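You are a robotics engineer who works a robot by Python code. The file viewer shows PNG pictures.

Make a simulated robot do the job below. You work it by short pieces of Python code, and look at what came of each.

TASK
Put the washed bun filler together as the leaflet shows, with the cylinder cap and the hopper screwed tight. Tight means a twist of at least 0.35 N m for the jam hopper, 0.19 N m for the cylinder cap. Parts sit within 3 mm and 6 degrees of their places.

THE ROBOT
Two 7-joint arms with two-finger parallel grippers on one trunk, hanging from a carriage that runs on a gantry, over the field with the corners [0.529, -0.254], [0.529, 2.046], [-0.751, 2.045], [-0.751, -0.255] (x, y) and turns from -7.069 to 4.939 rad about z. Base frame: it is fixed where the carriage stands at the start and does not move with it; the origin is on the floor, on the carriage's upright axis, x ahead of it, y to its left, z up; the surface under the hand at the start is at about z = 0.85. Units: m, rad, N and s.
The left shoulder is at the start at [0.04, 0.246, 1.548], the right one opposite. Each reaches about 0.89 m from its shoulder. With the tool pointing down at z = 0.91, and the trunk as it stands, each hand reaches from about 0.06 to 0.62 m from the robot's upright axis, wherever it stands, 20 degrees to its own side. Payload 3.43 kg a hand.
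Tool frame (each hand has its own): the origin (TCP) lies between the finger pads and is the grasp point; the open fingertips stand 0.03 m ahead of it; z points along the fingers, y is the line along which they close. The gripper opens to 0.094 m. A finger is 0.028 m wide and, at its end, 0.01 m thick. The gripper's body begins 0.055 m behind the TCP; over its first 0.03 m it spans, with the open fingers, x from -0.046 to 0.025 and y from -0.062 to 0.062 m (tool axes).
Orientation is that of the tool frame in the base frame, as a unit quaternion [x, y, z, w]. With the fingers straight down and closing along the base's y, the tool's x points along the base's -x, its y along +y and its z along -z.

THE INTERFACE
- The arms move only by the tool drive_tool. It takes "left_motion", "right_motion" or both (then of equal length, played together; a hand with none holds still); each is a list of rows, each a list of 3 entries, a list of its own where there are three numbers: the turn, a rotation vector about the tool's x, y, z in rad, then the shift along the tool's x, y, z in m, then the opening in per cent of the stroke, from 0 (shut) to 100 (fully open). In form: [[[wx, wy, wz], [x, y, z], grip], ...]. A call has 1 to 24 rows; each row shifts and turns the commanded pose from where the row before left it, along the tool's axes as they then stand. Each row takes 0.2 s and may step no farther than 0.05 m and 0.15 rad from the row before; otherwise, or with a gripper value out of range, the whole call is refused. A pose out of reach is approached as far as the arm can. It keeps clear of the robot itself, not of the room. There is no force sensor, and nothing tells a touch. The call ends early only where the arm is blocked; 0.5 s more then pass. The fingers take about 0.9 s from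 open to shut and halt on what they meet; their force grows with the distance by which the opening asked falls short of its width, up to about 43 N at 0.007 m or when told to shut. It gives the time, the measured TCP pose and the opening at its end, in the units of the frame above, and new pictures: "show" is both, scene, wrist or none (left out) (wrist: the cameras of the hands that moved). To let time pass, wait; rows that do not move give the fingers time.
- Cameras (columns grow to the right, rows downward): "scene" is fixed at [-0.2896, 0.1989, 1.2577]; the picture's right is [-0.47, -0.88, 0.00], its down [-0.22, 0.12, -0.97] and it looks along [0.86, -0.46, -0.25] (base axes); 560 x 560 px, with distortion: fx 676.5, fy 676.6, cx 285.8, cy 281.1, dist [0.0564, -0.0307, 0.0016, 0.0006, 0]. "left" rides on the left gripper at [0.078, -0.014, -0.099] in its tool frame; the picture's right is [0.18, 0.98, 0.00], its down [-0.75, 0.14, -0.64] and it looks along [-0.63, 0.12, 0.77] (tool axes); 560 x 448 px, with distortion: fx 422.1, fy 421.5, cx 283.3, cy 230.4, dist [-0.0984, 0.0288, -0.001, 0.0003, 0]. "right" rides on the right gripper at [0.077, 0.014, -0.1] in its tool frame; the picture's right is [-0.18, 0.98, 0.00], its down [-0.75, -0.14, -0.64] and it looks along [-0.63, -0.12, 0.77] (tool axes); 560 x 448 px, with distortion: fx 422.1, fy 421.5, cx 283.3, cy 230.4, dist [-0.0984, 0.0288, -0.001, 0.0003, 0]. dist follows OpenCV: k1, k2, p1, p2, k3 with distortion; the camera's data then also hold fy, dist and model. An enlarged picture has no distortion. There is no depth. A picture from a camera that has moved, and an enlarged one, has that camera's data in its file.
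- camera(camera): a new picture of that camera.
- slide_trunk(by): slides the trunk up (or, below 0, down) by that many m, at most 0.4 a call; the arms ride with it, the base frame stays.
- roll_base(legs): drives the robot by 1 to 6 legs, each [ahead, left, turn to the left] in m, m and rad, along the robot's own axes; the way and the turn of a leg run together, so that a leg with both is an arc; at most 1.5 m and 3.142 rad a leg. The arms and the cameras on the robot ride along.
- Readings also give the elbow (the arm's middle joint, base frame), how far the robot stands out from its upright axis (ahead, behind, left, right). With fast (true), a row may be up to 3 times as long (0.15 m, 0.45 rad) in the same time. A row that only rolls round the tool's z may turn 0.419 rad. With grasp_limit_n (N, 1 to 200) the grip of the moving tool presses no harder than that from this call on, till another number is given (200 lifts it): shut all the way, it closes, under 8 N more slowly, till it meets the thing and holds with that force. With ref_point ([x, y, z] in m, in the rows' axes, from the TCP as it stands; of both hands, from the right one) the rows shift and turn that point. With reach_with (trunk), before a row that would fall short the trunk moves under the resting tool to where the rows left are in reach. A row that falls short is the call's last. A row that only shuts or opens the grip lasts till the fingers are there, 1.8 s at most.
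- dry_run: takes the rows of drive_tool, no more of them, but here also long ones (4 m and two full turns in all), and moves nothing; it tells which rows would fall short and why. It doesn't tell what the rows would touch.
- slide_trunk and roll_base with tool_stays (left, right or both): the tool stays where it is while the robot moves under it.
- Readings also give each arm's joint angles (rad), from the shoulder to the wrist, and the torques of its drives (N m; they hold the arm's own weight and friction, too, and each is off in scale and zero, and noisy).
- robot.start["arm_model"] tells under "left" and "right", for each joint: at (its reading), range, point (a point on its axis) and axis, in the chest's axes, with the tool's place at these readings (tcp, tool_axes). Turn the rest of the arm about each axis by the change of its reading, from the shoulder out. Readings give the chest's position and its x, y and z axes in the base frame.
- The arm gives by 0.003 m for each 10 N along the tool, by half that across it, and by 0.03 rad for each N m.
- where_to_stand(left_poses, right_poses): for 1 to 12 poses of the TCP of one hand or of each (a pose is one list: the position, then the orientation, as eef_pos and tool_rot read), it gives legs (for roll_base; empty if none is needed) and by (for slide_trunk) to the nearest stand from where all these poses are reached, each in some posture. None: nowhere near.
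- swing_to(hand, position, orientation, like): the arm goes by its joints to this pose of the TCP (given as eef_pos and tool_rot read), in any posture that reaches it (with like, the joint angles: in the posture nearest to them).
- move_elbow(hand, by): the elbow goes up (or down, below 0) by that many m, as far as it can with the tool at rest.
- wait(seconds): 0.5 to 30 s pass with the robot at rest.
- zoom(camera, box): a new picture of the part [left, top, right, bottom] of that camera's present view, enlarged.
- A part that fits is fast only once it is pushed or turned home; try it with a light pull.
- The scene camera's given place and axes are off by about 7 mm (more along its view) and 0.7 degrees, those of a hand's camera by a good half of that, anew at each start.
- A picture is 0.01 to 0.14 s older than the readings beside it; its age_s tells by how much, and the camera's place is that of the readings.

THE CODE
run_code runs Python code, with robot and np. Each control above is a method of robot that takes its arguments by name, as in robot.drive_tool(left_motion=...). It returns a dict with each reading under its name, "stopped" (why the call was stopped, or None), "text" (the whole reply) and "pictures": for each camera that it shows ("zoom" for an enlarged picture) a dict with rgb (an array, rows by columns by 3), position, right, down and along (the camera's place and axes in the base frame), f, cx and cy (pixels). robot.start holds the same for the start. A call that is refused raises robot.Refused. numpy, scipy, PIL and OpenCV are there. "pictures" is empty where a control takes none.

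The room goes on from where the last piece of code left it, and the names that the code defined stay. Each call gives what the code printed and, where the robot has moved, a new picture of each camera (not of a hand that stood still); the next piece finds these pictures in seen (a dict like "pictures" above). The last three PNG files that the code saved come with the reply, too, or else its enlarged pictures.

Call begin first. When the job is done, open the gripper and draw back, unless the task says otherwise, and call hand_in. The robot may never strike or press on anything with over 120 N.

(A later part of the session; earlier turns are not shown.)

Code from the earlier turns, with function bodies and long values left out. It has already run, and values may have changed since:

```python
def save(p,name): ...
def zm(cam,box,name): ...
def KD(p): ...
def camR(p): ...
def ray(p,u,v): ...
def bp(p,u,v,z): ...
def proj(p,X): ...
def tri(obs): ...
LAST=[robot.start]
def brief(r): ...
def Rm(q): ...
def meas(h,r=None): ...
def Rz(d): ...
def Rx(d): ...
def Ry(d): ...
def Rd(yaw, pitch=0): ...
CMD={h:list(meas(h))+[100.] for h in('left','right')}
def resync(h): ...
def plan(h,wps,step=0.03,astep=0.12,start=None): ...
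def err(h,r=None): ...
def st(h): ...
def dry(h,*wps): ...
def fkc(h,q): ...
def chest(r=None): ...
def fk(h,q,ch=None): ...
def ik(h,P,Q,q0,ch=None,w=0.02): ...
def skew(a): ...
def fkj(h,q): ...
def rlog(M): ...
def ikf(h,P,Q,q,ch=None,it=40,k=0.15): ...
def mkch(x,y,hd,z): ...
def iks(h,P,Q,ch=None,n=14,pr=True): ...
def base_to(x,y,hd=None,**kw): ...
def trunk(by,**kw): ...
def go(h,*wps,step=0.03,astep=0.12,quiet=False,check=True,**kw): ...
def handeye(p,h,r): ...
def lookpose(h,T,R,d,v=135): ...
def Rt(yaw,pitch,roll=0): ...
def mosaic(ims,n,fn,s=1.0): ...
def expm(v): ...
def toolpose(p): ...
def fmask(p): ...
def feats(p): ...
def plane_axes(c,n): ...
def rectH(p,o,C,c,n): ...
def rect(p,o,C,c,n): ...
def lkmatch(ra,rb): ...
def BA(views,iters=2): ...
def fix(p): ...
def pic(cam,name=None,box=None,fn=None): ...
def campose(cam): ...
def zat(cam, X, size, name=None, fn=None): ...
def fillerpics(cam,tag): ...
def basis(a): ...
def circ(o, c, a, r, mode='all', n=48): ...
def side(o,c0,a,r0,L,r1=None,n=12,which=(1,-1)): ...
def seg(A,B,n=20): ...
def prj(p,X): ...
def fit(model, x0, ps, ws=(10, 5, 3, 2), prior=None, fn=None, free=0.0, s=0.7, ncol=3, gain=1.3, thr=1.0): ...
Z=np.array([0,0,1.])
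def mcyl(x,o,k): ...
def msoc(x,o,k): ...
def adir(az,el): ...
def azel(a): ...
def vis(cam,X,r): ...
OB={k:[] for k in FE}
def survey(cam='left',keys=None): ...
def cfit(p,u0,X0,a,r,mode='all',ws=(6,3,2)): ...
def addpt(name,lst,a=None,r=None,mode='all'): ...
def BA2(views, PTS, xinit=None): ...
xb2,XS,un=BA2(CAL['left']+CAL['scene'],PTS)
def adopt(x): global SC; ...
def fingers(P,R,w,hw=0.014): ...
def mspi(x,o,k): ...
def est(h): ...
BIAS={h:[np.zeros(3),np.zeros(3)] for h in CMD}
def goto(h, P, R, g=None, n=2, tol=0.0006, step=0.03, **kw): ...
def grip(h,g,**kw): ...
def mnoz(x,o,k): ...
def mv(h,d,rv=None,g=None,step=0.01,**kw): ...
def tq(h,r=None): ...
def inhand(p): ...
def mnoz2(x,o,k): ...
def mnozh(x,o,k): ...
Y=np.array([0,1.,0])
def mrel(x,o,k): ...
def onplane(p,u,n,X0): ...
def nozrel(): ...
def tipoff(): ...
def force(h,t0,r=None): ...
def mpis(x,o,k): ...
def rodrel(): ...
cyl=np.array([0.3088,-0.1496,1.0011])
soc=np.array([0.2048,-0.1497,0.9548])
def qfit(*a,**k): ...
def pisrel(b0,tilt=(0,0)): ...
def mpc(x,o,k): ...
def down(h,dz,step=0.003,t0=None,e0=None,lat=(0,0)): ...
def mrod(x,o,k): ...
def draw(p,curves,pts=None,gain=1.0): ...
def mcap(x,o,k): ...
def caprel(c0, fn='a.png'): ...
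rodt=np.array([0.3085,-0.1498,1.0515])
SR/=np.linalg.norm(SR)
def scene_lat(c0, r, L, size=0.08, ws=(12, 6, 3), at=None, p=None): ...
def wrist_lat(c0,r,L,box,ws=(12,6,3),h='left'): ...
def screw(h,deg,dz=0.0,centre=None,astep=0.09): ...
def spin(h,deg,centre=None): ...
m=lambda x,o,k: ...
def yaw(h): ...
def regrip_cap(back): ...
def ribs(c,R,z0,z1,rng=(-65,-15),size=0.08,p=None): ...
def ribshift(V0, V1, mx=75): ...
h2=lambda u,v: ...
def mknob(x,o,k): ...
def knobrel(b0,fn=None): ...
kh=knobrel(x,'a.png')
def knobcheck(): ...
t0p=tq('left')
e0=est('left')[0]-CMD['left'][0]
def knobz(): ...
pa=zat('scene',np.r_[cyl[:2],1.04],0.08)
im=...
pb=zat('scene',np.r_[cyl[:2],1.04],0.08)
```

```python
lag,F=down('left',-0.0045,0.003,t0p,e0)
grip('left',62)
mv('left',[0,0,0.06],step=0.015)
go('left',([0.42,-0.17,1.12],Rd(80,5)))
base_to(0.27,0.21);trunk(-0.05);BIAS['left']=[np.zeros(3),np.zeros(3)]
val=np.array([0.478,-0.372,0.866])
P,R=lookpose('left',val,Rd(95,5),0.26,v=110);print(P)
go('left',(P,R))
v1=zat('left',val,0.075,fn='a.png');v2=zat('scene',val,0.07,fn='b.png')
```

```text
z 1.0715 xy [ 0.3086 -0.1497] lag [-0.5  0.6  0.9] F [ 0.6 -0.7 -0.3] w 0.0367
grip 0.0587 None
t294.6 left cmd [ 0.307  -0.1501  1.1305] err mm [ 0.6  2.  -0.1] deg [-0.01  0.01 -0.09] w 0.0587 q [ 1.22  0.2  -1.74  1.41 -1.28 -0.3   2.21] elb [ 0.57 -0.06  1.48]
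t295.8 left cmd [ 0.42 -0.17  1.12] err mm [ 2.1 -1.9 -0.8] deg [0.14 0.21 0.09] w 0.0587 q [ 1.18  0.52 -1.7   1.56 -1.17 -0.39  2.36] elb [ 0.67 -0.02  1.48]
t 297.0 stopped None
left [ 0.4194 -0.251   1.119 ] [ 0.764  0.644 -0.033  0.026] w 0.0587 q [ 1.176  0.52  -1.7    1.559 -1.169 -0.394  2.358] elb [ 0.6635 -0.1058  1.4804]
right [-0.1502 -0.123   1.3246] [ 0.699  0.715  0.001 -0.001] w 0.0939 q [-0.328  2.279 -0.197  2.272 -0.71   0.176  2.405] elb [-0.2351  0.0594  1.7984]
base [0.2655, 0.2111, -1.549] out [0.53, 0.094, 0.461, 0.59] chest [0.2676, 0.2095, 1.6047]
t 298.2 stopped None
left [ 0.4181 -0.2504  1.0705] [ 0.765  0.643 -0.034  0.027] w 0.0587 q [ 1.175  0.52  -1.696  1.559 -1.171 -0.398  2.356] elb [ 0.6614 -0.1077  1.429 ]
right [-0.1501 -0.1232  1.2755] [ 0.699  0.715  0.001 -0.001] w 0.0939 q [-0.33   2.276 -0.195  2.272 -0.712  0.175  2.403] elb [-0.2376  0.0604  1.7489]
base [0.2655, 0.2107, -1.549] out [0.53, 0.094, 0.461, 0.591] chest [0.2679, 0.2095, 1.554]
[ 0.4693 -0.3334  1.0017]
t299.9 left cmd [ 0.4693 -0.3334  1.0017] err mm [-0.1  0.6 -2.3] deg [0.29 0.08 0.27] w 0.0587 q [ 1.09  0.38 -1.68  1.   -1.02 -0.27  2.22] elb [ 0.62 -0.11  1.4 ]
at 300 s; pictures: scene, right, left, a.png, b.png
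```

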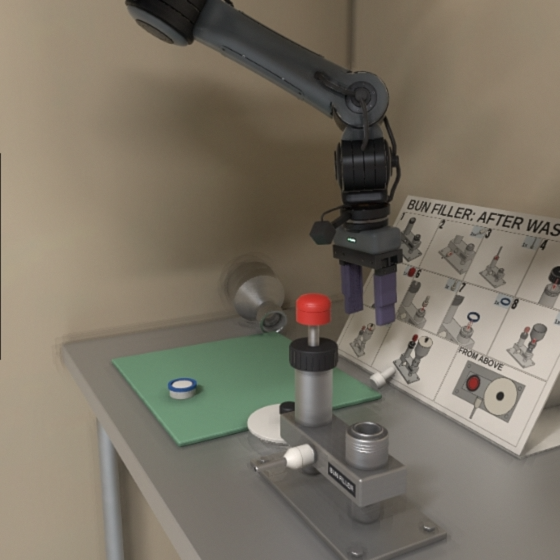

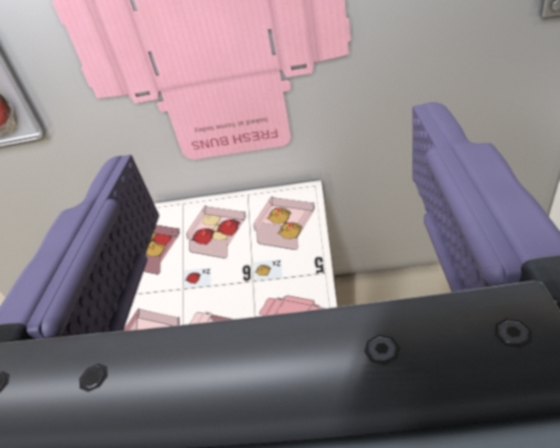

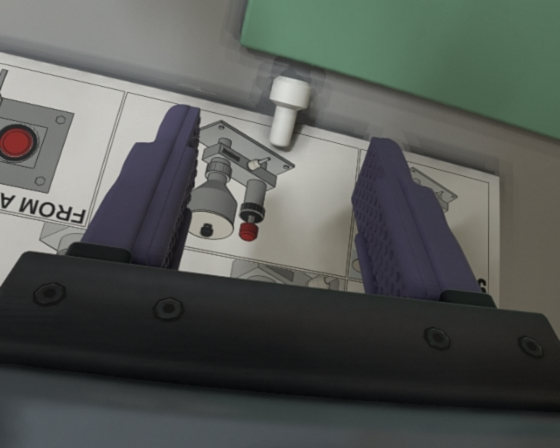

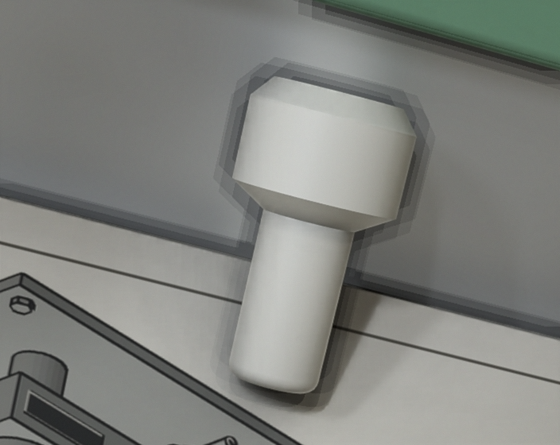

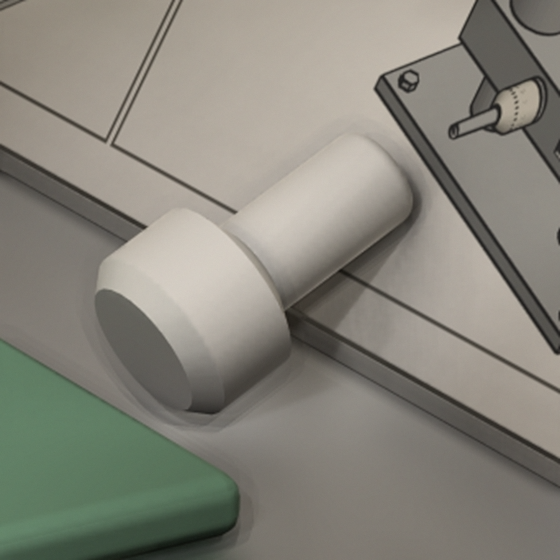

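```python
vb,e=tri([(v1,336,92),(v2,143,349),(OB['val'][0],*h2(127,40)),(OB['val'][1],*h2(184,29))]);print(vb,e)
vt,e=tri([(v1,273,380),(v2,382,172)]);print(vt,e,np.linalg.norm(vt-vb))
def mval(x,o,k):
    c=x[:3];a=adir(x[3],x[4]);r0,h0,R,h1,rs,L=x[5:11]
    cv=[side(o,c+a*h0,a,R,h1-h0),side(o,c+a*(h1+0.007),a,rs,L-h1-0.009)]
    cv+=[circ(o,c,a,r0,'all' if k>0 else (-70,70),n=40),circ(o,c+a*(L-0.0005),a,rs-0.0008,(-45,45),n=16)]
    if k in(0,1): cv+=[circ(o,c+a*h1,a,R,(-70,70))]
    return cv
xv=fit(mval,np.r_[vb,azel(vt-vb),0.0087,0.003,0.0113,0.0155,0.006,np.linalg.norm(vt-vb)],[v1,v2,OB['val'][0],OB['val'][1]],ws=(10,6,3,2),fn='a.png',s=0.9,ncol=2,free=0.0007,prior=[.003]*3+[.1,.1]+[.003]*6);print(np.degrees(xv[3:5]))
print('mat edge',bp(v1,340,8,0.855),bp(v1,555,66,0.855))
_,nb2,_=un;cb2=un[0];print('leaflet',cb2,nb2,'foot',onplane(v1,(100,217),nb2,cb2),onplane(v1,(500,322),nb2,cb2))
```

```text
[ 0.4791 -0.354   0.8602] [0.0009 0.001  0.0009 0.0018]
[ 0.4813 -0.3902  0.876 ] [0.0001 0.0001] 0.03953106530622026
fit [ 0.4802 -0.3537  0.8612 -1.555   0.4263  0.0089  0.003   0.0115  0.0166  0.0065  0.04  ] med res mm 0.028 ('shifts', [[0.0, -0.1, 0.0], [0.1, 0.1, -1.2], [-0.0, 0.0, -1.5], [-1.8, -0.1, 0.1]])
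[-89.0926  24.427 ]
mat edge [ 0.4779 -0.3453  0.855 ] [ 0.5083 -0.3448  0.855 ]
leaflet [ 0.4125 -0.4603  0.9902] [-0.0002  0.8647  0.5023] foot [ 0.4531 -0.3828  0.8568] [ 0.5142 -0.3829  0.8571]
at 300 s; pictures: a.png
```

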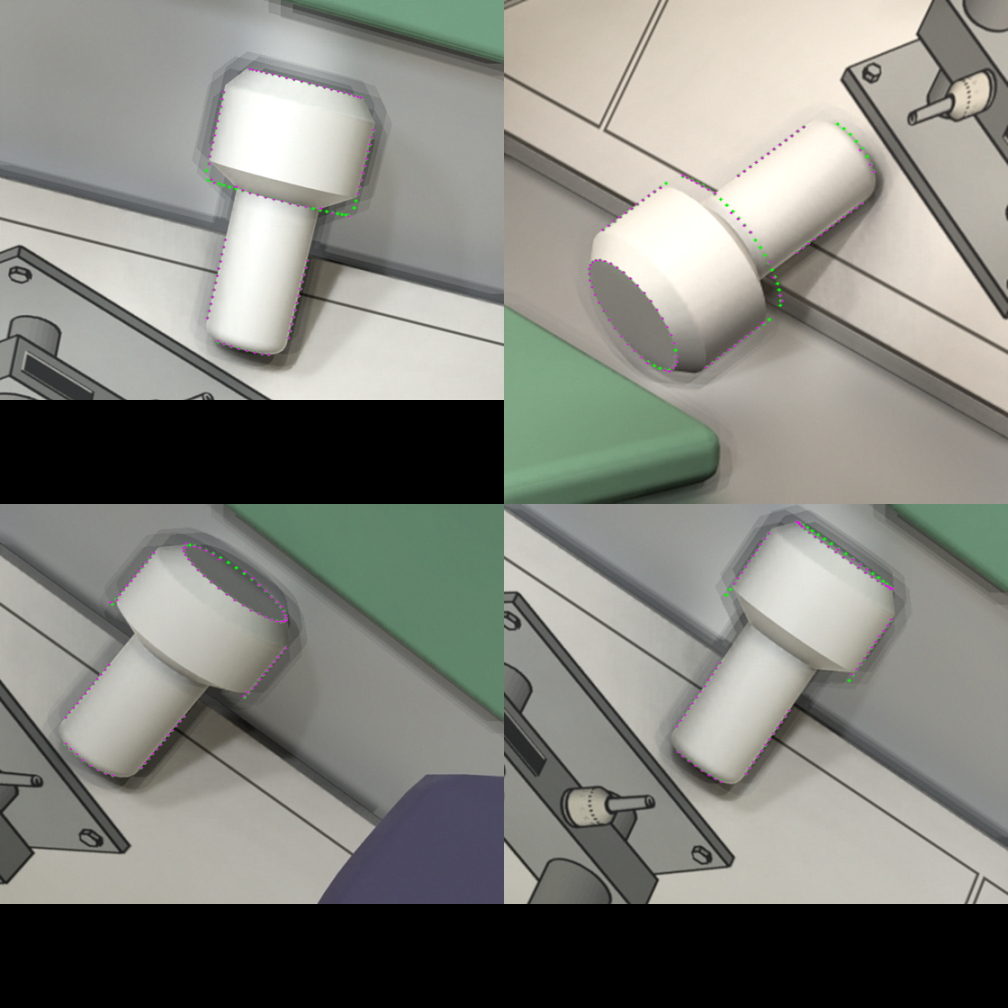

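```python
va=adir(xv[3],xv[4]);vB=xv[:3]-Z*0.0003
Rv=Rd(np.degrees(xv[3]),-np.degrees(xv[4]));print(Rv[:,0],va)
Pv=vB+va*0.0203-Rv[:,2]*0.0235;print(Pv)
Rh=Rd(-90,-90);print(Rh)
Ph=soc+Z*0.0143+Y*0.0235
q=LAST[0]['left_joint angles']
for P,R in(([0.48,-0.28,1.0],Rd(0,0)),([0.48,-0.3,0.98],Rv),(Pv,Rv)):
    q,e,m,pts=ikf('left',P,R,q,it=100,k=0.05);print(np.round(q,2),round(e,4),round(m,2),pts[3])
for ch_ in (mkch(0.27,0.21,-89,1.555),mkch(0.1,0.35,-89,1.5),mkch(0.0,0.4,-89,1.45),mkch(0.15,0.45,-89,1.4)):
    print(ch_[0]);iks('left',Ph,Rh,ch_)
```

```text
[ 0.0144 -0.9104  0.4135] [ 0.0144 -0.9104  0.4135]
[ 0.4803 -0.3624  0.8907]
[[ 0. -1.  0.]
 [-0. -0. -1.]
 [ 1.  0. -0.]]
[ 1.18  0.46 -1.9   1.22 -0.99 -0.16  0.75] 0.0 0.48 [ 0.6462 -0.1115  1.4256]
[ 0.91  0.63 -1.66  1.42 -0.56 -0.66 -1.13] 0.0 0.9 [ 0.6951 -0.0503  1.3735]
[ 0.77  0.3  -1.5   0.72 -0.4  -0.41 -1.48] 0.0 0.68 [ 0.5904 -0.0572  1.317 ]
[0.27  0.21  1.555]
left [ 0.2048 -0.1262  0.9691] none
[0.1  0.35 1.5 ]
left [ 0.2  -0.13  0.97] [ 0.07  0.15 -1.03  1.08  1.04  0.2  -2.57] margin 0.43 elb [0.37 0.28 1.16]
left [ 0.2  -0.13  0.97] [-0.23 -0.31  0.04  1.25 -0.14  0.53  2.77] margin 0.09 elb [0.24 0.36 1.18]
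[0.   0.4  1.45]
left [ 0.2  -0.13  0.97] [ 0.12  0.42 -0.99  1.33  0.92  0.05 -2.52] margin 0.48 elb [0.36 0.31 1.13]
left [ 0.2  -0.13  0.97] [-0.16 -0.27  0.25  1.42 -0.32  0.29  2.82] margin 0.13 elb [0.16 0.39 1.12]
[0.15 0.45 1.4 ]
left [ 0.2  -0.13  0.97] [ 0.39  0.16 -1.27  1.17  1.08 -0.21 -2.58] margin 0.39 elb [0.42 0.28 1.09]
left [ 0.2  -0.13  0.97] [-0.06 -0.33 -0.18  1.34  0.15  0.28  2.84] margin 0.07 elb [0.28 0.4  1.08]
at 300 s; pictures: none, as the robot has not moved
```

```python
go('right',(CMD['right'][0]+[0.02,-0.10,0.04],None))
Pv=vB+va*0.0203-Rv[:,2]*0.024
go('left',([0.48,-0.28,1.0],Rd(60,0),45),([0.48,-0.28,1.0],Rd(-20,-8)),([0.48,-0.29,0.99],Rv))
goto('left',Pv-Rv[:,2]*0.035,Rv,tol=0.001,n=1,step=0.015)
VS=dict(r0=0.0089,h0=0.003,R=0.0115,h1=0.014,rs=0.0065,L=0.040)
def valcurves(o,c,a,full=True):
    r0,h0,R,h1,rs,L=VS.values()
    cv=[circ(o,c,a,r0,(-60,60),n=30),circ(o,c+a*(L-0.0003),a,rs-0.0012,(120,240),n=20),side(o,c+a*h0,a,R,h1-h0 if full else 0.003),side(o,c+a*0.026,a,rs,0.012)]
    return cv
def valrel(fn='a.png'):
    p=zat('left',vB+va*0.02,0.075);P,R=p['tool']
    m=lambda x,o,k:valcurves(o,x[:3],adir(x[3],xv[4]))
    x=qfit(m,np.r_[vB,xv[3]],[p],ws=(14,8,4,2),prior=[.003,.003,.0005,.03],fn=fn,s=1,ncol=1)
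    b=R.T@(x[:3]-P);print('valve base in tool',b*1000,'axis',R.T@adir(x[3],xv[4]));return b
b=valrel()
```

```text
t301.2 right cmd [-0.1301 -0.2232  1.3155] err mm [-1.3  0.8 -0.1] deg [0. 0. 0.] w 0.0939 q [-0.54  2.33  0.17  2.01 -0.85  0.37  2.43] elb [-0.22  0.01  1.74]
t307.9 left cmd [ 0.48 -0.29  0.99] err mm [-0.4 -0.1 -1.2] deg [ 0.03 -0.24 -0.11] w 0.0428 q [ 1.24  0.54 -2.18  1.49 -0.49 -0.56 -0.74] elb [ 0.67 -0.11  1.44]
t309.6 left at [ 0.4805 -0.347   0.9229] off [ 0.4  0.8 -0.1] [ 0.06  0.05 -0.05] bias [0. 0. 0.] w 0.0428 q [ 1.09  0.34 -2.17  1.01 -0.39 -0.33 -0.84] elb [ 0.61 -0.11  1.39]
valve base in tool [-19.8188   1.253   59.7335] axis [ 1.     -0.0007 -0.001 ]
at 310 s; pictures: scene, right, left, a.png
```

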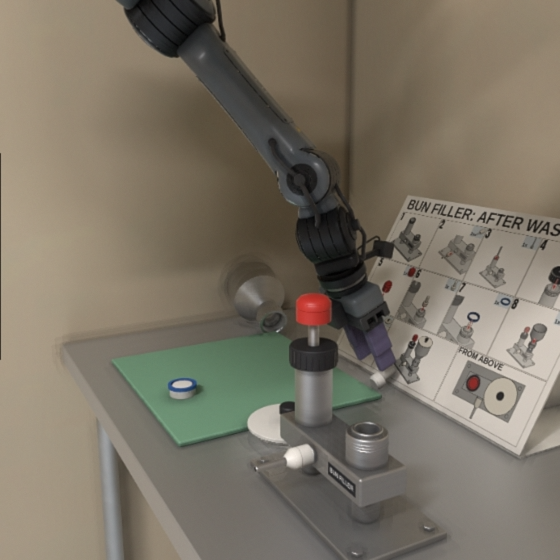

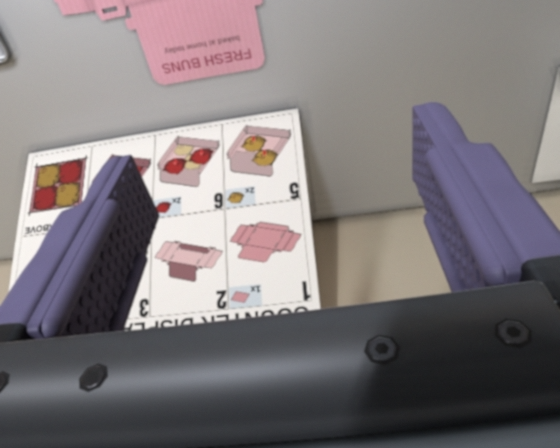

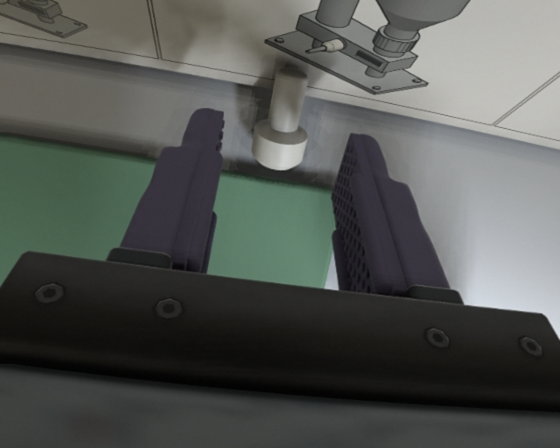

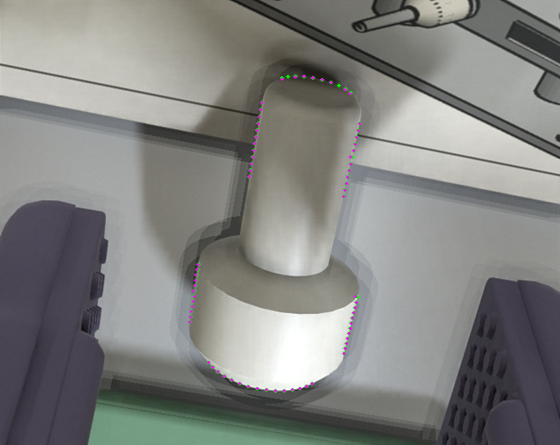

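```python
tg=np.array([-0.020,0,0.0243])
mv('left',Rv@(b-tg-[0,0,0.008]),step=0.007);b=valrel()
mv('left',Rv@(b-tg),step=0.003);b=valrel();print(tq('left'))
zat('scene',val,0.08,fn='b.png');
```

```text
t310.9 left cmd [ 0.479  -0.3593  0.8982] err mm [ 0.1  0.9 -0.8] deg [ 0.01  0.09 -0.1 ] w 0.0428 q [ 1.02  0.25 -2.17  0.81 -0.36 -0.25 -0.87] elb [ 0.58 -0.1   1.36]
valve base in tool [-20.2245  -1.0397  32.4348] axis [ 1.     -0.0004 -0.0001]
t311.8 left cmd [ 0.4801 -0.3624  0.8907] err mm [-0.9 -0.5 -0.2] deg [ 0.01  0.09 -0.1 ] w 0.0428 q [ 0.99  0.22 -2.17  0.73 -0.35 -0.21 -0.88] elb [ 0.57 -0.1   1.36]
valve base in tool [-20.7192   0.3811  24.1224] axis [ 1.      0.0003 -0.0013]
[14.21  1.68  2.98 -1.56  0.88 -0.56  0.13]
at 312 s; pictures: scene, left, a.png, b.png
```

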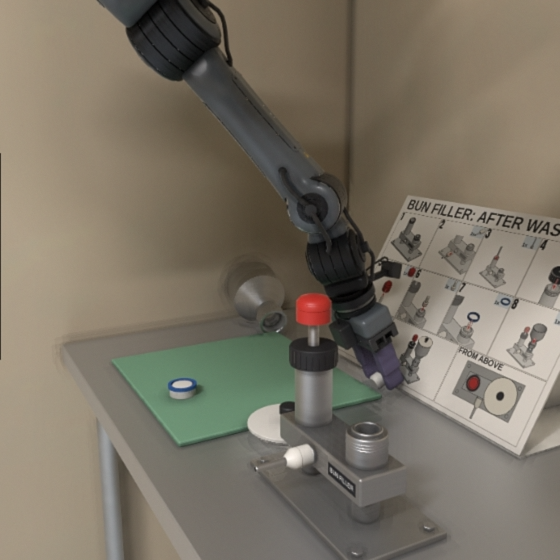

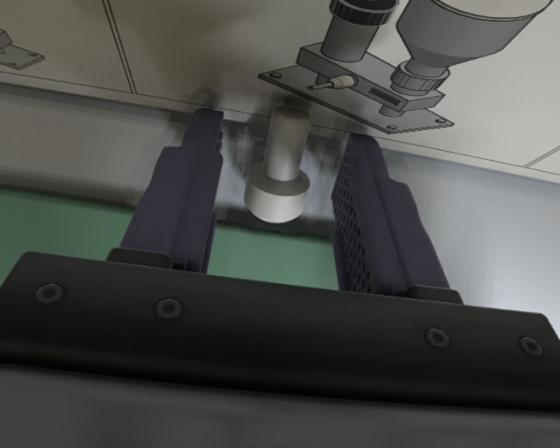

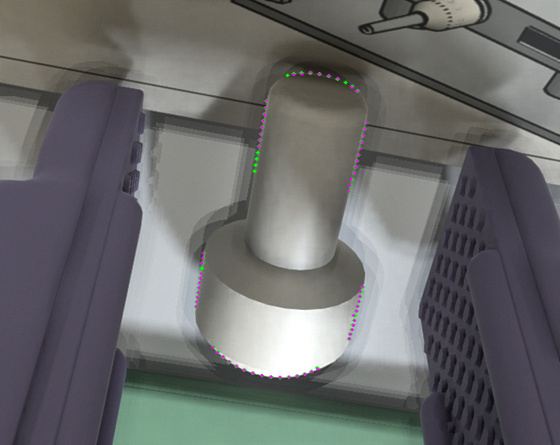

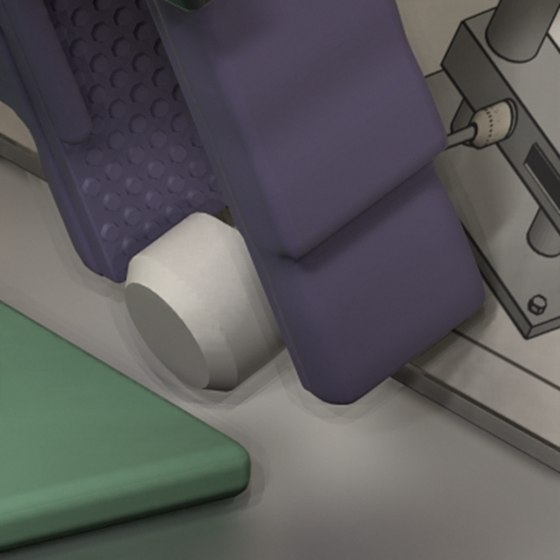

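```python
grip('left',30);grip('left',0,grasp_limit_n=7);grip('left',0,grasp_limit_n=25)
mv('left',-Rv[:,2]*0.012,step=0.003)
mv('left',-Rv[:,2]*0.02,step=0.007)
def valhand(b0,fn='a.png'):
    q=inhand(pic('left',None,[205,90,365,235]))
    def m(x,o,k):
        a=np.array([1,x[3],x[4]]);a/=np.linalg.norm(a);c=x[:3];r0,h0,R,h1,rs,L=VS.values()
        return [circ(o,c,a,r0,(-45,45),n=30),circ(o,c+a*(L-0.0003),a,rs-0.0012,(120,240),n=20),side(o,c+a*0.022,a,rs,0.016),circ(o,c+a*h1,a,R,(-40,40),n=30)]
    x=qfit(m,np.r_[b0,0,0],[q],ws=(8,4,2),prior=[.003,.003,.0005,.05,.05],fn=fn,s=1,ncol=1);print('valve in hand',x[:3]*1000,np.degrees(x[3:]));return x
vh=valhand(b)
P,R=est('left');zat('scene',P+R@b+R[:,0]*0.02,0.07,fn='b.png');
```

```text
grip 0.0274 None
grip 0.0224 None
grip 0.0217 None
t314.7 left cmd [ 0.48   -0.3575  0.9016] err mm [-0.8  1.3 -0.9] deg [ 0.11 -0.   -0.16] w 0.0217 q [ 1.03  0.27 -2.16  0.84 -0.37 -0.26 -0.87] elb [ 0.59 -0.1   1.37]
t315.7 left cmd [ 0.4799 -0.3492  0.9198] err mm [-0.5  0.2 -1.3] deg [ 0.11  0.03 -0.  ] w 0.0217 q [ 1.08  0.33 -2.16  0.98 -0.39 -0.32 -0.85] elb [ 0.61 -0.11  1.38]
valve in hand [-20.9322   0.1303  24.4452] [0.1194 0.062 ]
at 316 s; pictures: scene, left, a.png, b.png
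```

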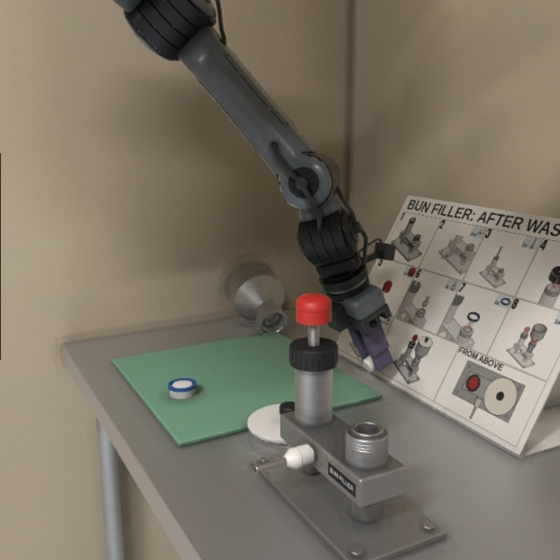

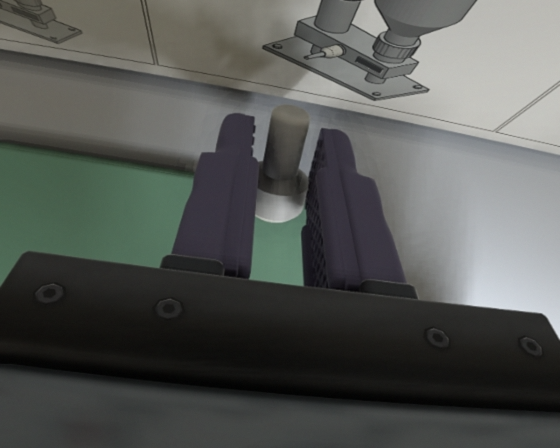

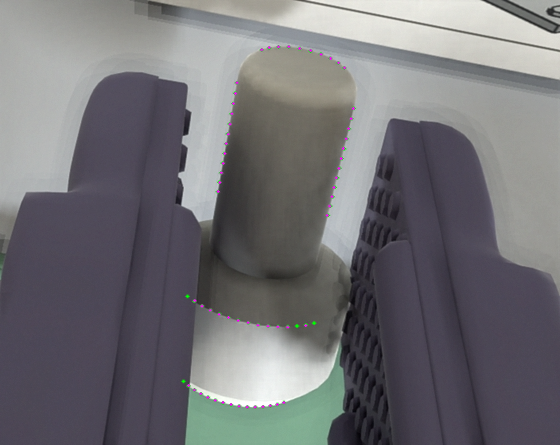

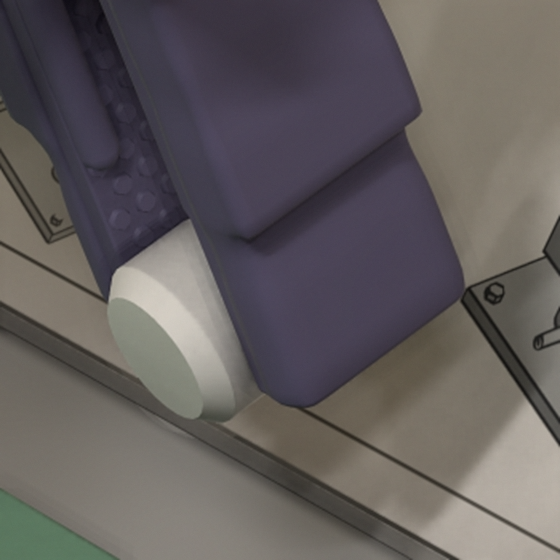

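```python
go('left',([0.48,-0.30,1.0],Rv),([0.47,-0.26,1.13],Rd(-90,-35)))
base_to(0.265,0.39);base_to(0.08,0.39);BIAS['left']=[np.zeros(3),np.zeros(3)]
q=LAST[0]['left_joint angles']
for P,R in(([0.25,-0.07,1.13],Rd(-90,-50)),([0.22,-0.07,1.13],Rd(-90,-70)),([0.205,-0.07,1.13],Rh),([0.205,-0.126,1.07],Rh)):
    q,e,m,pts=ikf('left',P,R,q,it=100,k=0.05);print(np.round(q,2),round(e,4),round(m,2),pts[3])
dry('left',([0.205,-0.07,1.13],Rh),([0.205,-0.126,1.07],Rh));
```

```text
t317.9 left cmd [ 0.47 -0.26  1.13] err mm [ 1.5  0.4 -4.4] deg [ 0.18 -0.15 -0.21] w 0.0217 q [ 1.44  0.75 -2.12  2.   -0.64 -0.87 -0.64] elb [ 0.73 -0.08  1.5 ]
t 319.6 stopped None
left [ 0.4697 -0.0827  1.1253] [-0.674  0.676 -0.212 -0.211] w 0.0217 q [ 1.442  0.754 -2.121  1.997 -0.641 -0.866 -0.644] elb [0.7339 0.0964 1.5065]
right [-0.1311 -0.0457  1.3157] [ 0.699  0.715  0.001 -0.001] w 0.0939 q [-0.539  2.33   0.171  2.009 -0.852  0.374  2.431] elb [-0.2154  0.1861  1.7412]
base [0.2653, 0.3883, -1.55] out [0.502, 0.094, 0.538, 0.571] chest [0.267, 0.3875, 1.5544]
t 321.3 stopped None
left [ 0.2837 -0.0808  1.1251] [-0.674  0.676 -0.212 -0.211] w 0.0217 q [ 1.442  0.754 -2.121  1.997 -0.641 -0.866 -0.644] elb [0.5466 0.097  1.503 ]
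right [-0.3181 -0.0441  1.3153] [ 0.699  0.715  0.001 -0.001] w 0.0939 q [-0.539  2.33   0.171  2.009 -0.852  0.374  2.431] elb [-0.4024  0.1889  1.7447]
base [0.0846, 0.3902, -1.545] out [0.502, 0.094, 0.538, 0.571] chest [0.0808, 0.3869, 1.5537]
[ 0.94  0.83 -1.89  2.04  0.45 -1.16 -1.79] 0.0 0.47 [0.5633 0.1626 1.3979]
[ 0.27  0.59 -1.37  1.86  1.13 -0.63 -2.76] 0.0 0.25 [0.4922 0.2717 1.2669]
[ 0.06  0.41 -1.15  1.64  1.11 -0.07 -2.79] 0.0 0.21 [0.438  0.3245 1.233 ]
[ 0.17  0.28 -1.12  1.25  1.04  0.01 -2.58] 0.0 0.42 [0.3945 0.2859 1.2267]
every row is in reach
at 321 s; pictures: scene, right, left
```

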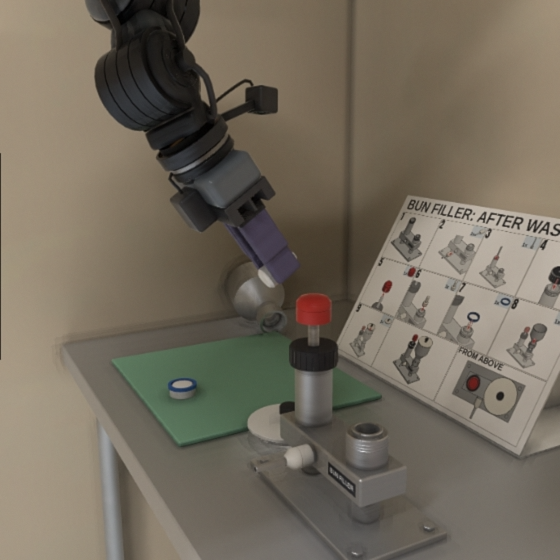

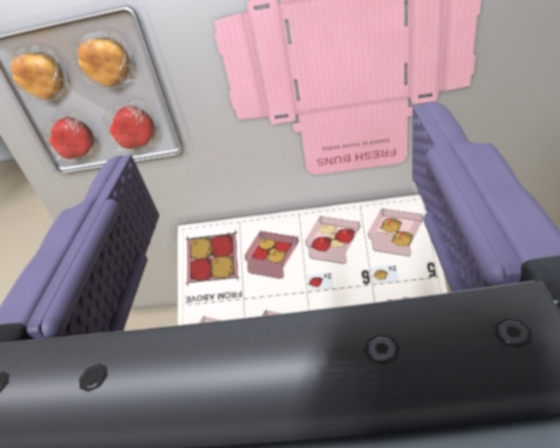

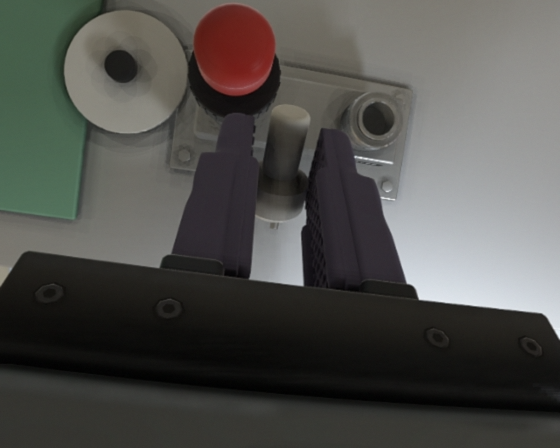

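```python
go('left',([0.215,-0.07,1.13],Rd(-90,-50)),([0.205,-0.08,1.12],Rh),([0.205,-0.1253,1.09],Rh),astep=0.09)
trunk(-0.08);BIAS['left']=[np.zeros(3),np.zeros(3)]
vh=valhand(vh[:3],fn=None)
Ph=soc-Rh@vh[:3];print(Ph)
goto('left',Ph+Z*0.015,Rh,tol=0.001,n=2,step=0.007)
p1=pic('left',None,[190,90,380,290],'a.png');p2=zat('scene',soc+Z*0.015,0.08,fn='b.png')
```

```text
t327.1 left cmd [ 0.205  -0.1253  1.09  ] err mm [-1.8  0.7  0.2] deg [-0.    0.11 -0.11] w 0.0222 q [ 0.3   0.35 -1.38  1.31  1.19 -0.18 -2.51] elb [0.42 0.25 1.24]
t 328.6 stopped None
left [ 0.2039 -0.1248  1.0114] [ 0.5   -0.5    0.499  0.501] w 0.0222 q [ 0.305  0.356 -1.377  1.312  1.189 -0.187 -2.513] elb [0.4164 0.2504 1.1609]
right [-0.3184 -0.0441  1.2357] [ 0.699  0.715  0.001 -0.001] w 0.0939 q [-0.539  2.33   0.169  2.009 -0.85   0.374  2.431] elb [-0.4036  0.1901  1.6602]
base [0.0798, 0.3867, -1.554] out [0.546, 0.094, 0.412, 0.571] chest [0.0796, 0.3875, 1.4734]
valve in hand [-20.5483   0.5299  25.9316] [-0.5941 -3.3706]
[ 0.2053 -0.1238  0.9753]
t331.0 left at [ 0.205 -0.124  0.989] off [-0.4 -0.2 -1.3] [ 0.02  0.07 -0.  ] bias [ 0.8 -0.1  0.5] w 0.0222 q [ 0.29  0.32 -1.37  1.21  1.18 -0.14 -2.46] elb [0.41 0.26 1.16]
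at 331 s; pictures: scene, right, left, a.png, b.png
```

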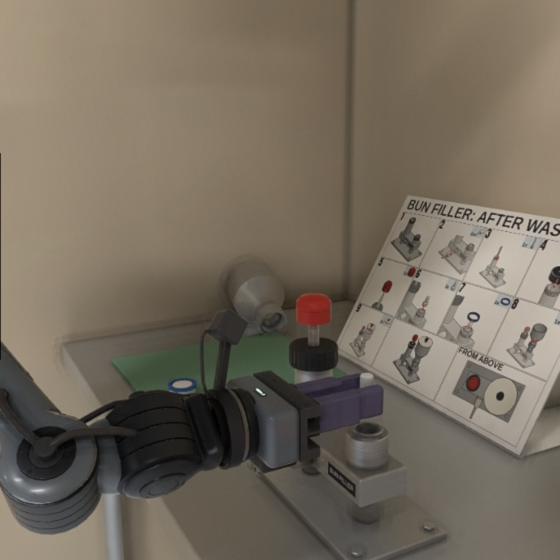

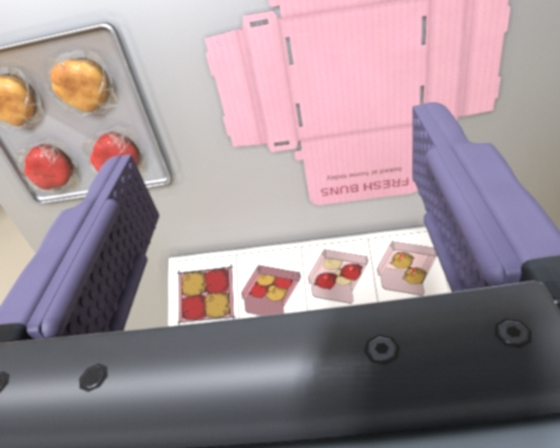

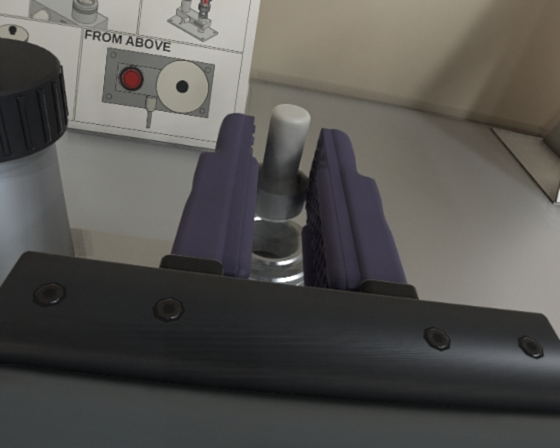

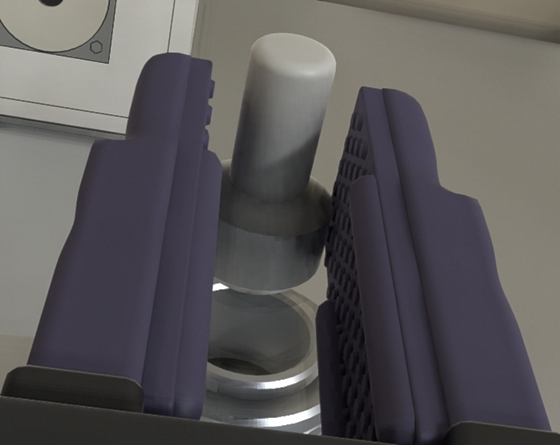

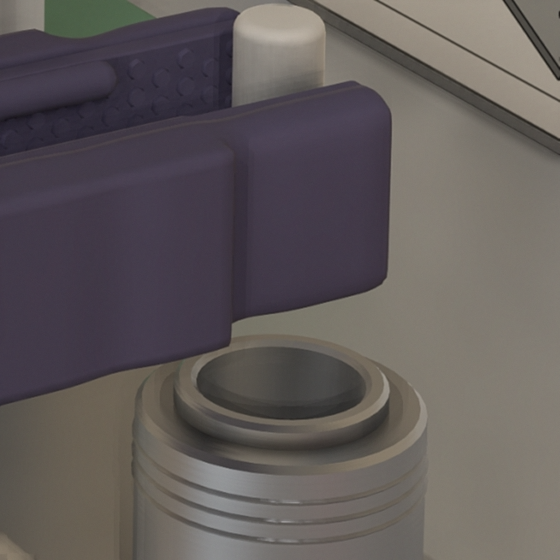

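```python
def mvs(x,o,k):
    c=x[:3];a=np.array([x[3],x[4],1.]);a/=np.linalg.norm(a);r0,h0,R,h1,rs,L=VS.values()
    if k==0: return [circ(o,c+a*h0,a,R,(-42,42),n=30),circ(o,c+a*(L-0.0004),a,rs-0.0008,(120,240),n=24),side(o,c+a*0.021,a,rs,0.017),circ(o,c+a*h1,a,R,(-40,45),n=30),circ(o,soc-Z*0.001,Z,0.012,(25,150),n=40)]
    return [circ(o,c+a*(L-0.0004),a,rs-0.0008,(120,240),n=24),side(o,c+a*0.029,a,rs,0.009),circ(o,soc-Z*0.001,Z,0.012,(95,265))]
def valsoc(x0=None):
    P,R=est('left');c=P+R@vh[:3];a=R@np.array([1,vh[3],vh[4]])
    p1=pic('left',None,[205,90,365,275]);p2=zat('scene',(soc+c+Z*0.04)/2,0.075)
    x=fit(mvs,np.r_[c,a[:2]],[p1,p2],ws=(8,5,3,2),fn='a.png',s=1,ncol=2,free=0.0007,prior=[.003]*3+[.05,.05],gain=1.6)
    print('rel',(x[:3]-soc)*1000,'tilt deg',np.degrees(x[3:5]),'from tool',(c-soc)*1000);return x
x=valsoc()
```

```text
fit [ 0.2049 -0.1485  0.9675 -0.0022  0.0076] med res mm 0.046 ('shifts', [[-0.1, -0.3, 0.7], [-0.1, -0.2, -0.0]])
rel [ 0.0708  1.2098 12.6903] tilt deg [-0.129   0.4355] from tool [-0.3752 -0.1918 13.6499]
at 331 s; pictures: a.png
```

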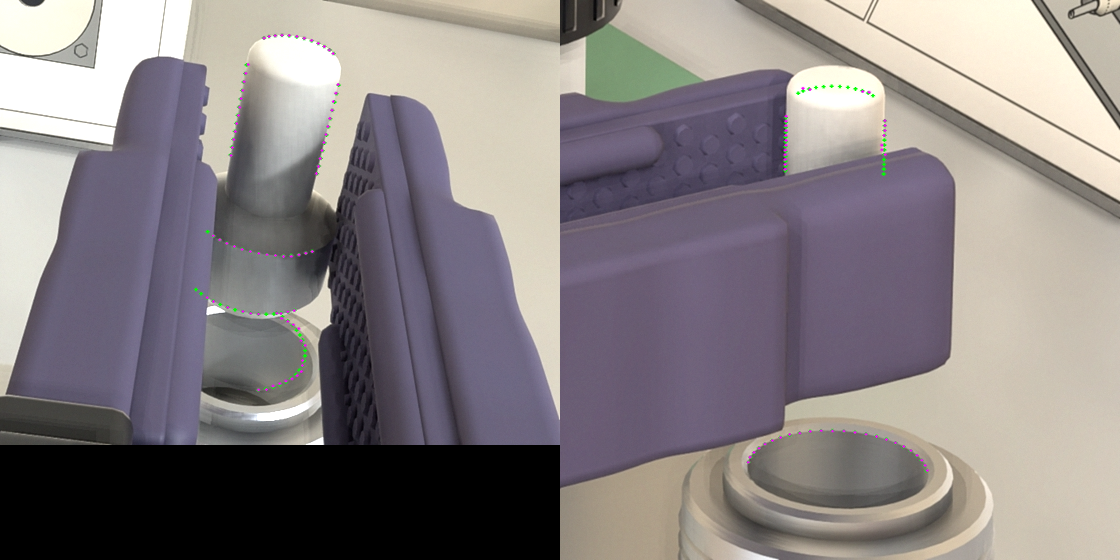

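```python
def mvs(x,o,k):
    c=x[:3];a=np.array([x[3],x[4],1.]);a/=np.linalg.norm(a);r0,h0,R,h1,rs,L=VS.values();L=x[5]
    if k==0: return [circ(o,c+a*h0,a,R,(-25,42),n=30),circ(o,c+a*(L-0.0004),a,rs-0.0008,(120,240),n=24),side(o,c+a*0.021,a,rs,0.017),circ(o,c+a*h1,a,R,(-30,45),n=30),circ(o,soc-Z*0.001,Z,0.012,(25,130),n=40)]
    return [circ(o,c+a*(L-0.0004),a,rs-0.0008,(120,240),n=24),side(o,c+a*0.031,a,rs,0.007),circ(o,soc-Z*0.001,Z,0.012,(95,265))]
p1=pic('left',None,[205,90,365,275]);p2=zat('scene',soc+Z*0.033,0.075)
for x0 in(np.r_[soc+[0,0.0015,0.015],0,0,0.040],np.r_[soc+[0,0.003,0.0155],0,-0.05,0.040]):
    x=fit(mvs,x0,[p1,p2],ws=(8,5,3,2),fn='a.png',s=1,ncol=2,free=0.0007,prior=[.003]*3+[.05,.05,0.0003],gain=1.3)
    print('rel',(x[:3]-soc)*1000,'tilt deg',np.degrees(x[3:5]))
P,R=p1['tool'];print(R.T@(x[:3]-P))
save({'rgb':draw(p2,fingers(P,R,0.0222,0.013),gain=1.5)},'b.png')
```

```text
fit [ 0.2058 -0.1464  0.9671 -0.0107 -0.0657  0.0432] med res mm 0.055 ('shifts', [[-0.9, -1.6, 0.1], [-0.1, -0.2, -0.1]])
rel [ 1.0409  3.3408 12.294 ] tilt deg [-0.6137 -3.7627]
fit [ 0.2059 -0.1463  0.9671 -0.0114 -0.0684  0.0432] med res mm 0.056 ('shifts', [[-0.9, -1.6, 0.1], [-0.1, -0.2, -0.1]])
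rel [ 1.0706  3.4415 12.3015] tilt deg [-0.6524 -3.9204]
[-0.0219 -0.0009  0.0223]
at 331 s; pictures: a.png, b.png
```

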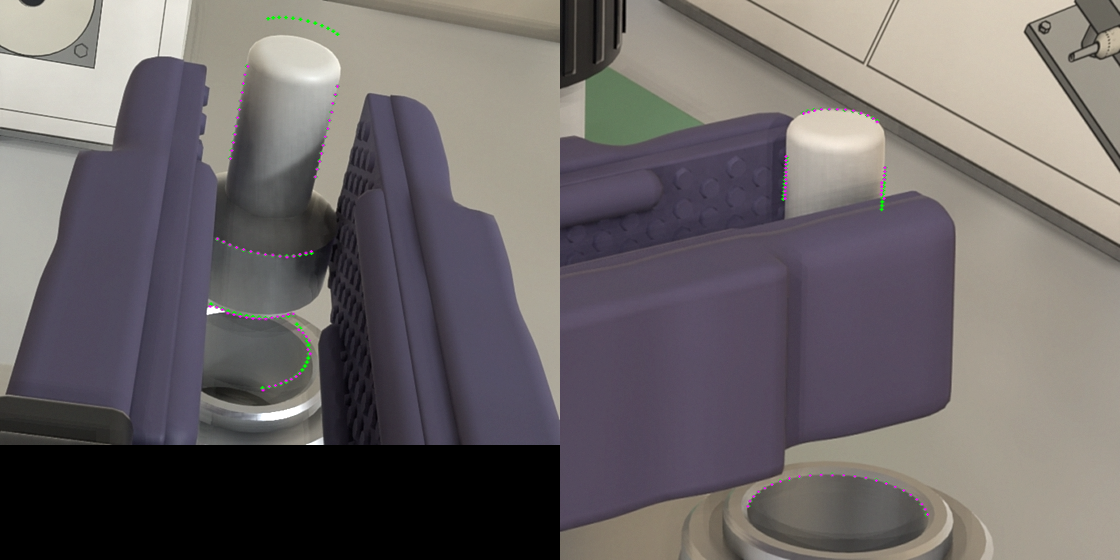

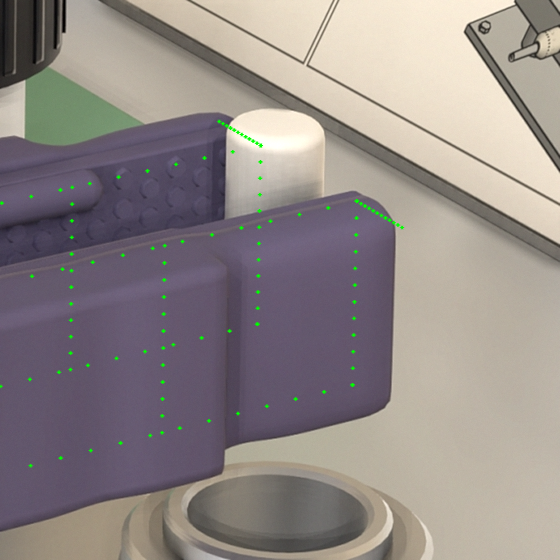

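```python
ps=zat('scene',soc,0.05);o=ps['position']
rim=lambda o,d,n=48:[circ(o,soc+d-Z*0.001,Z,0.012,n=n),circ(o,soc+d,Z,0.0131,n=n),circ(o,soc+d,Z,0.0145,n=n),circ(o,soc+d-Z*0.0009,Z,0.0154,n=n),circ(o,soc+d-Z*0.0055,Z,0.0198,n=n),circ(o,soc+d-Z*0.0066,Z,0.0208,n=n)]
im1=draw(ps,rim(o,np.array([-0.0001,-0.0002,0])),gain=1.4)
pw=pic('left',None,[230,190,330,290])
im2=draw(pw,rim(pw['position'],np.array([0,0,-0.0012])),gain=1.6)
mosaic([im1,im2],2,'a.png',1.4)
```

```text
at 331 s; pictures: a.png
```

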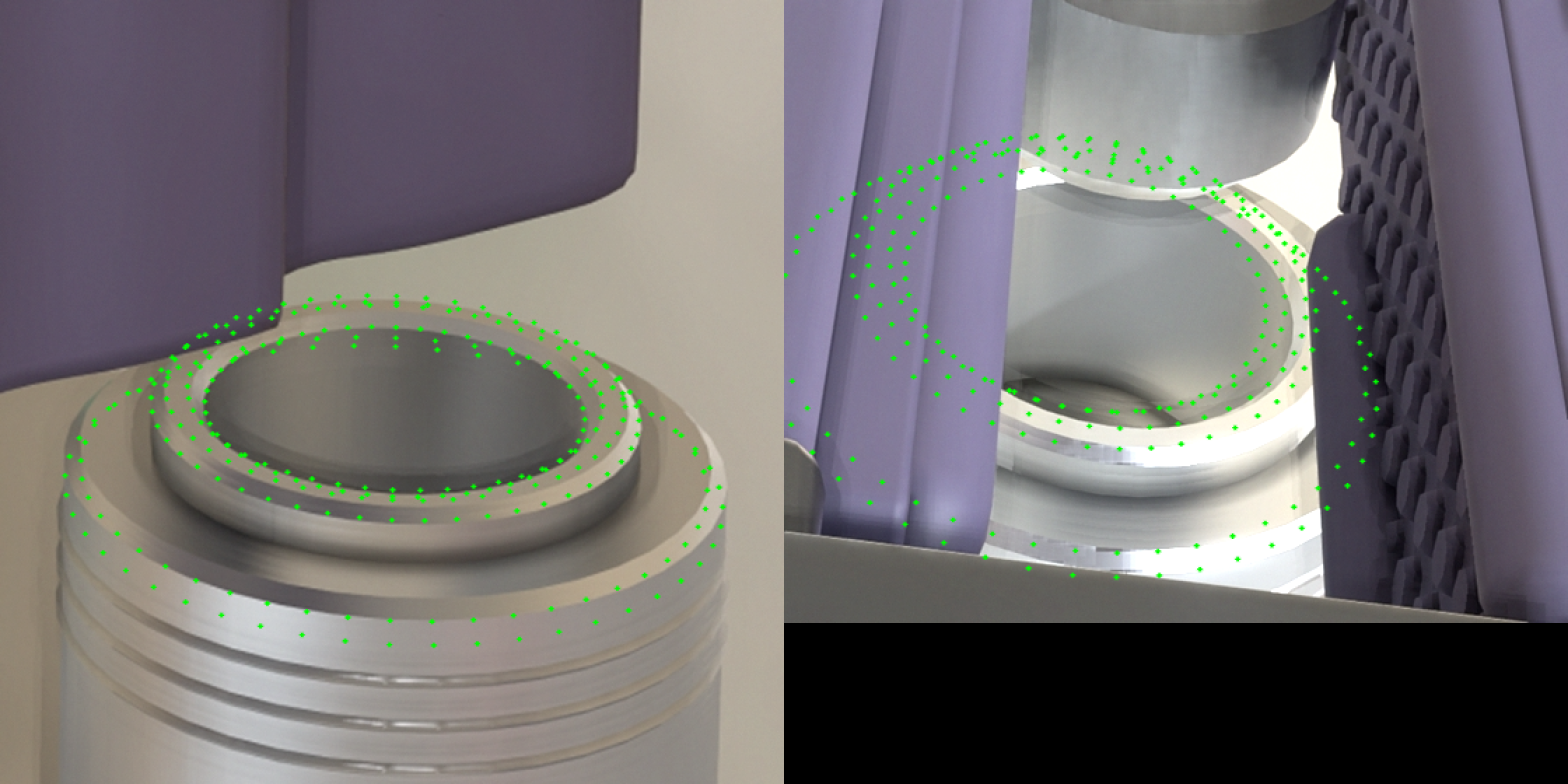

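```python
def mvs(x,o,k):
    c=x[:3];a=np.array([x[3],x[4],1.]);a/=np.linalg.norm(a);r0,h0,R,h1,rs,L=VS.values()
    if k==0:
        d=np.array([-0.0007,0.001,-0.0014]);c=c+d
        return [circ(o,c+a*h0,a,R,(-25,42),n=30),circ(o,c+a*(L-0.0004),a,rs-0.0008,(120,240),n=24),side(o,c+a*0.021,a,rs,0.017),circ(o,c+a*h1,a,R,(-30,45),n=30),circ(o,soc+d,Z,0.0131,(-35,95),n=50)]
    return [circ(o,c+a*(L-0.0004),a,rs-0.0008,(120,240),n=24),side(o,c+a*0.031,a,rs,0.007),circ(o,soc-Z*0.001,Z,0.012,(95,265))]
def valsoc(x0):
    p1=pic('left',None,[205,90,365,275]);p2=zat('scene',(soc+x0[:3]+Z*0.04)/2,0.075)
    x=fit(mvs,x0,[p1,p2],ws=(8,5,3,2),fn='a.png',s=1,ncol=2,free=0.001,prior=[.003]*3+[.05,.05],gain=1.3)
    print('rel',(x[:3]-soc)*1000,'tilt deg',np.degrees(x[3:5]));return x
x=valsoc(np.r_[soc+[0.0005,0.0008,0.0155],0,0])
```

```text
fit [ 0.2066 -0.1476  0.9698 -0.0077 -0.0455] med res mm 0.067 ('shifts', [[-0.8, -0.3, -0.0], [-0.2, -0.1, 0.1]])
rel [ 1.7529  2.0691 14.9874] tilt deg [-0.4417 -2.6052]
at 331 s; pictures: a.png
```

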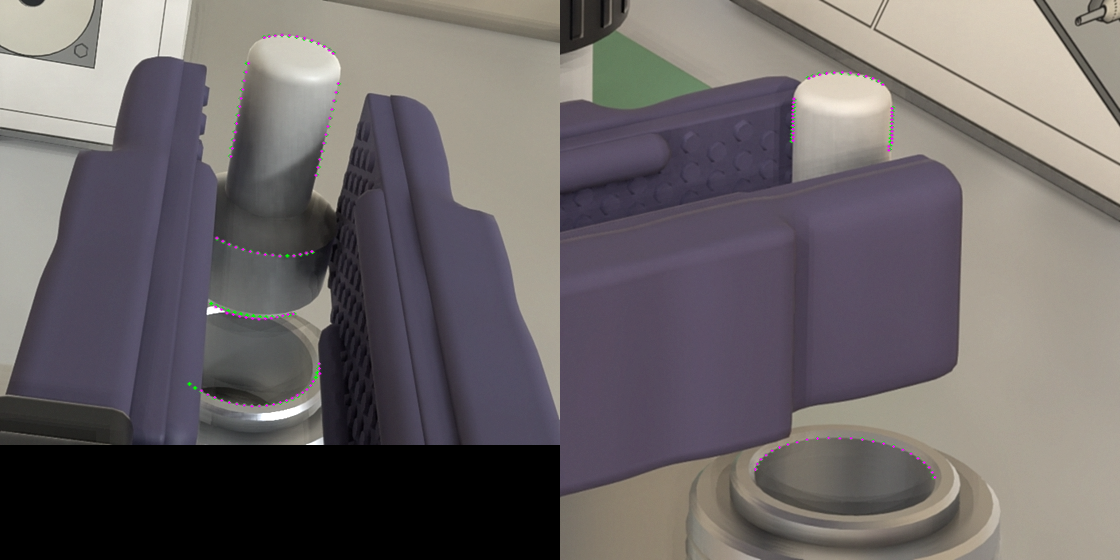

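```python
DW=[np.array([-0.0012,0.0008,-0.0014])]
def mvs(x,o,k):
    c=x[:3];a=np.array([x[3],x[4],1.]);a/=np.linalg.norm(a);r0,h0,R,h1,rs,L=VS.values()
    if k==0:
        d=DW[0];c=c+d
        return [circ(o,c,a,r0,(-20,25),n=24),circ(o,c+a*(L-0.0004),a,rs-0.0008,(120,240),n=24),side(o,c+a*0.021,a,rs,0.017),circ(o,c+a*h1,a,R,(-30,45),n=30),circ(o,soc+d,Z,0.0131,(-30,60),n=40),circ(o,soc+d-Z*0.0009,Z,0.0154,(-25,45),n=30)]
    return [circ(o,c+a*(L-0.0004),a,rs-0.0008,(120,240),n=24),side(o,c+a*0.031,a,rs,0.007)]+[circ(o,soc-Z*0.0055,Z,0.0208,(-80,80))]
def valsoc(x0):
    p1=pic('left',None,[205,90,365,275]);p2=zat('scene',(soc+x0[:3]+Z*0.036)/2,0.075)
    x=fit(mvs,x0,[p1,p2],ws=(8,5,3,2),fn='a.png',s=1,ncol=2,free=0.001,prior=[.003]*3+[.01,.01],gain=1.3)
    print('rel',(x[:3]-soc)*1000,'tilt deg',np.degrees(x[3:5]));return x
x=valsoc(np.r_[soc+[0.0012,0.001,0.015],0,0])
```

```text
fit [ 0.2063 -0.1496  0.9694  0.0021  0.0076] med res mm 0.067 ('shifts', [[-0.4, 0.3, 0.3], [1.2, -1.1, -0.3]])
rel [ 1.4719  0.1372 14.5667] tilt deg [0.119  0.4374]
at 331 s; pictures: a.png
```

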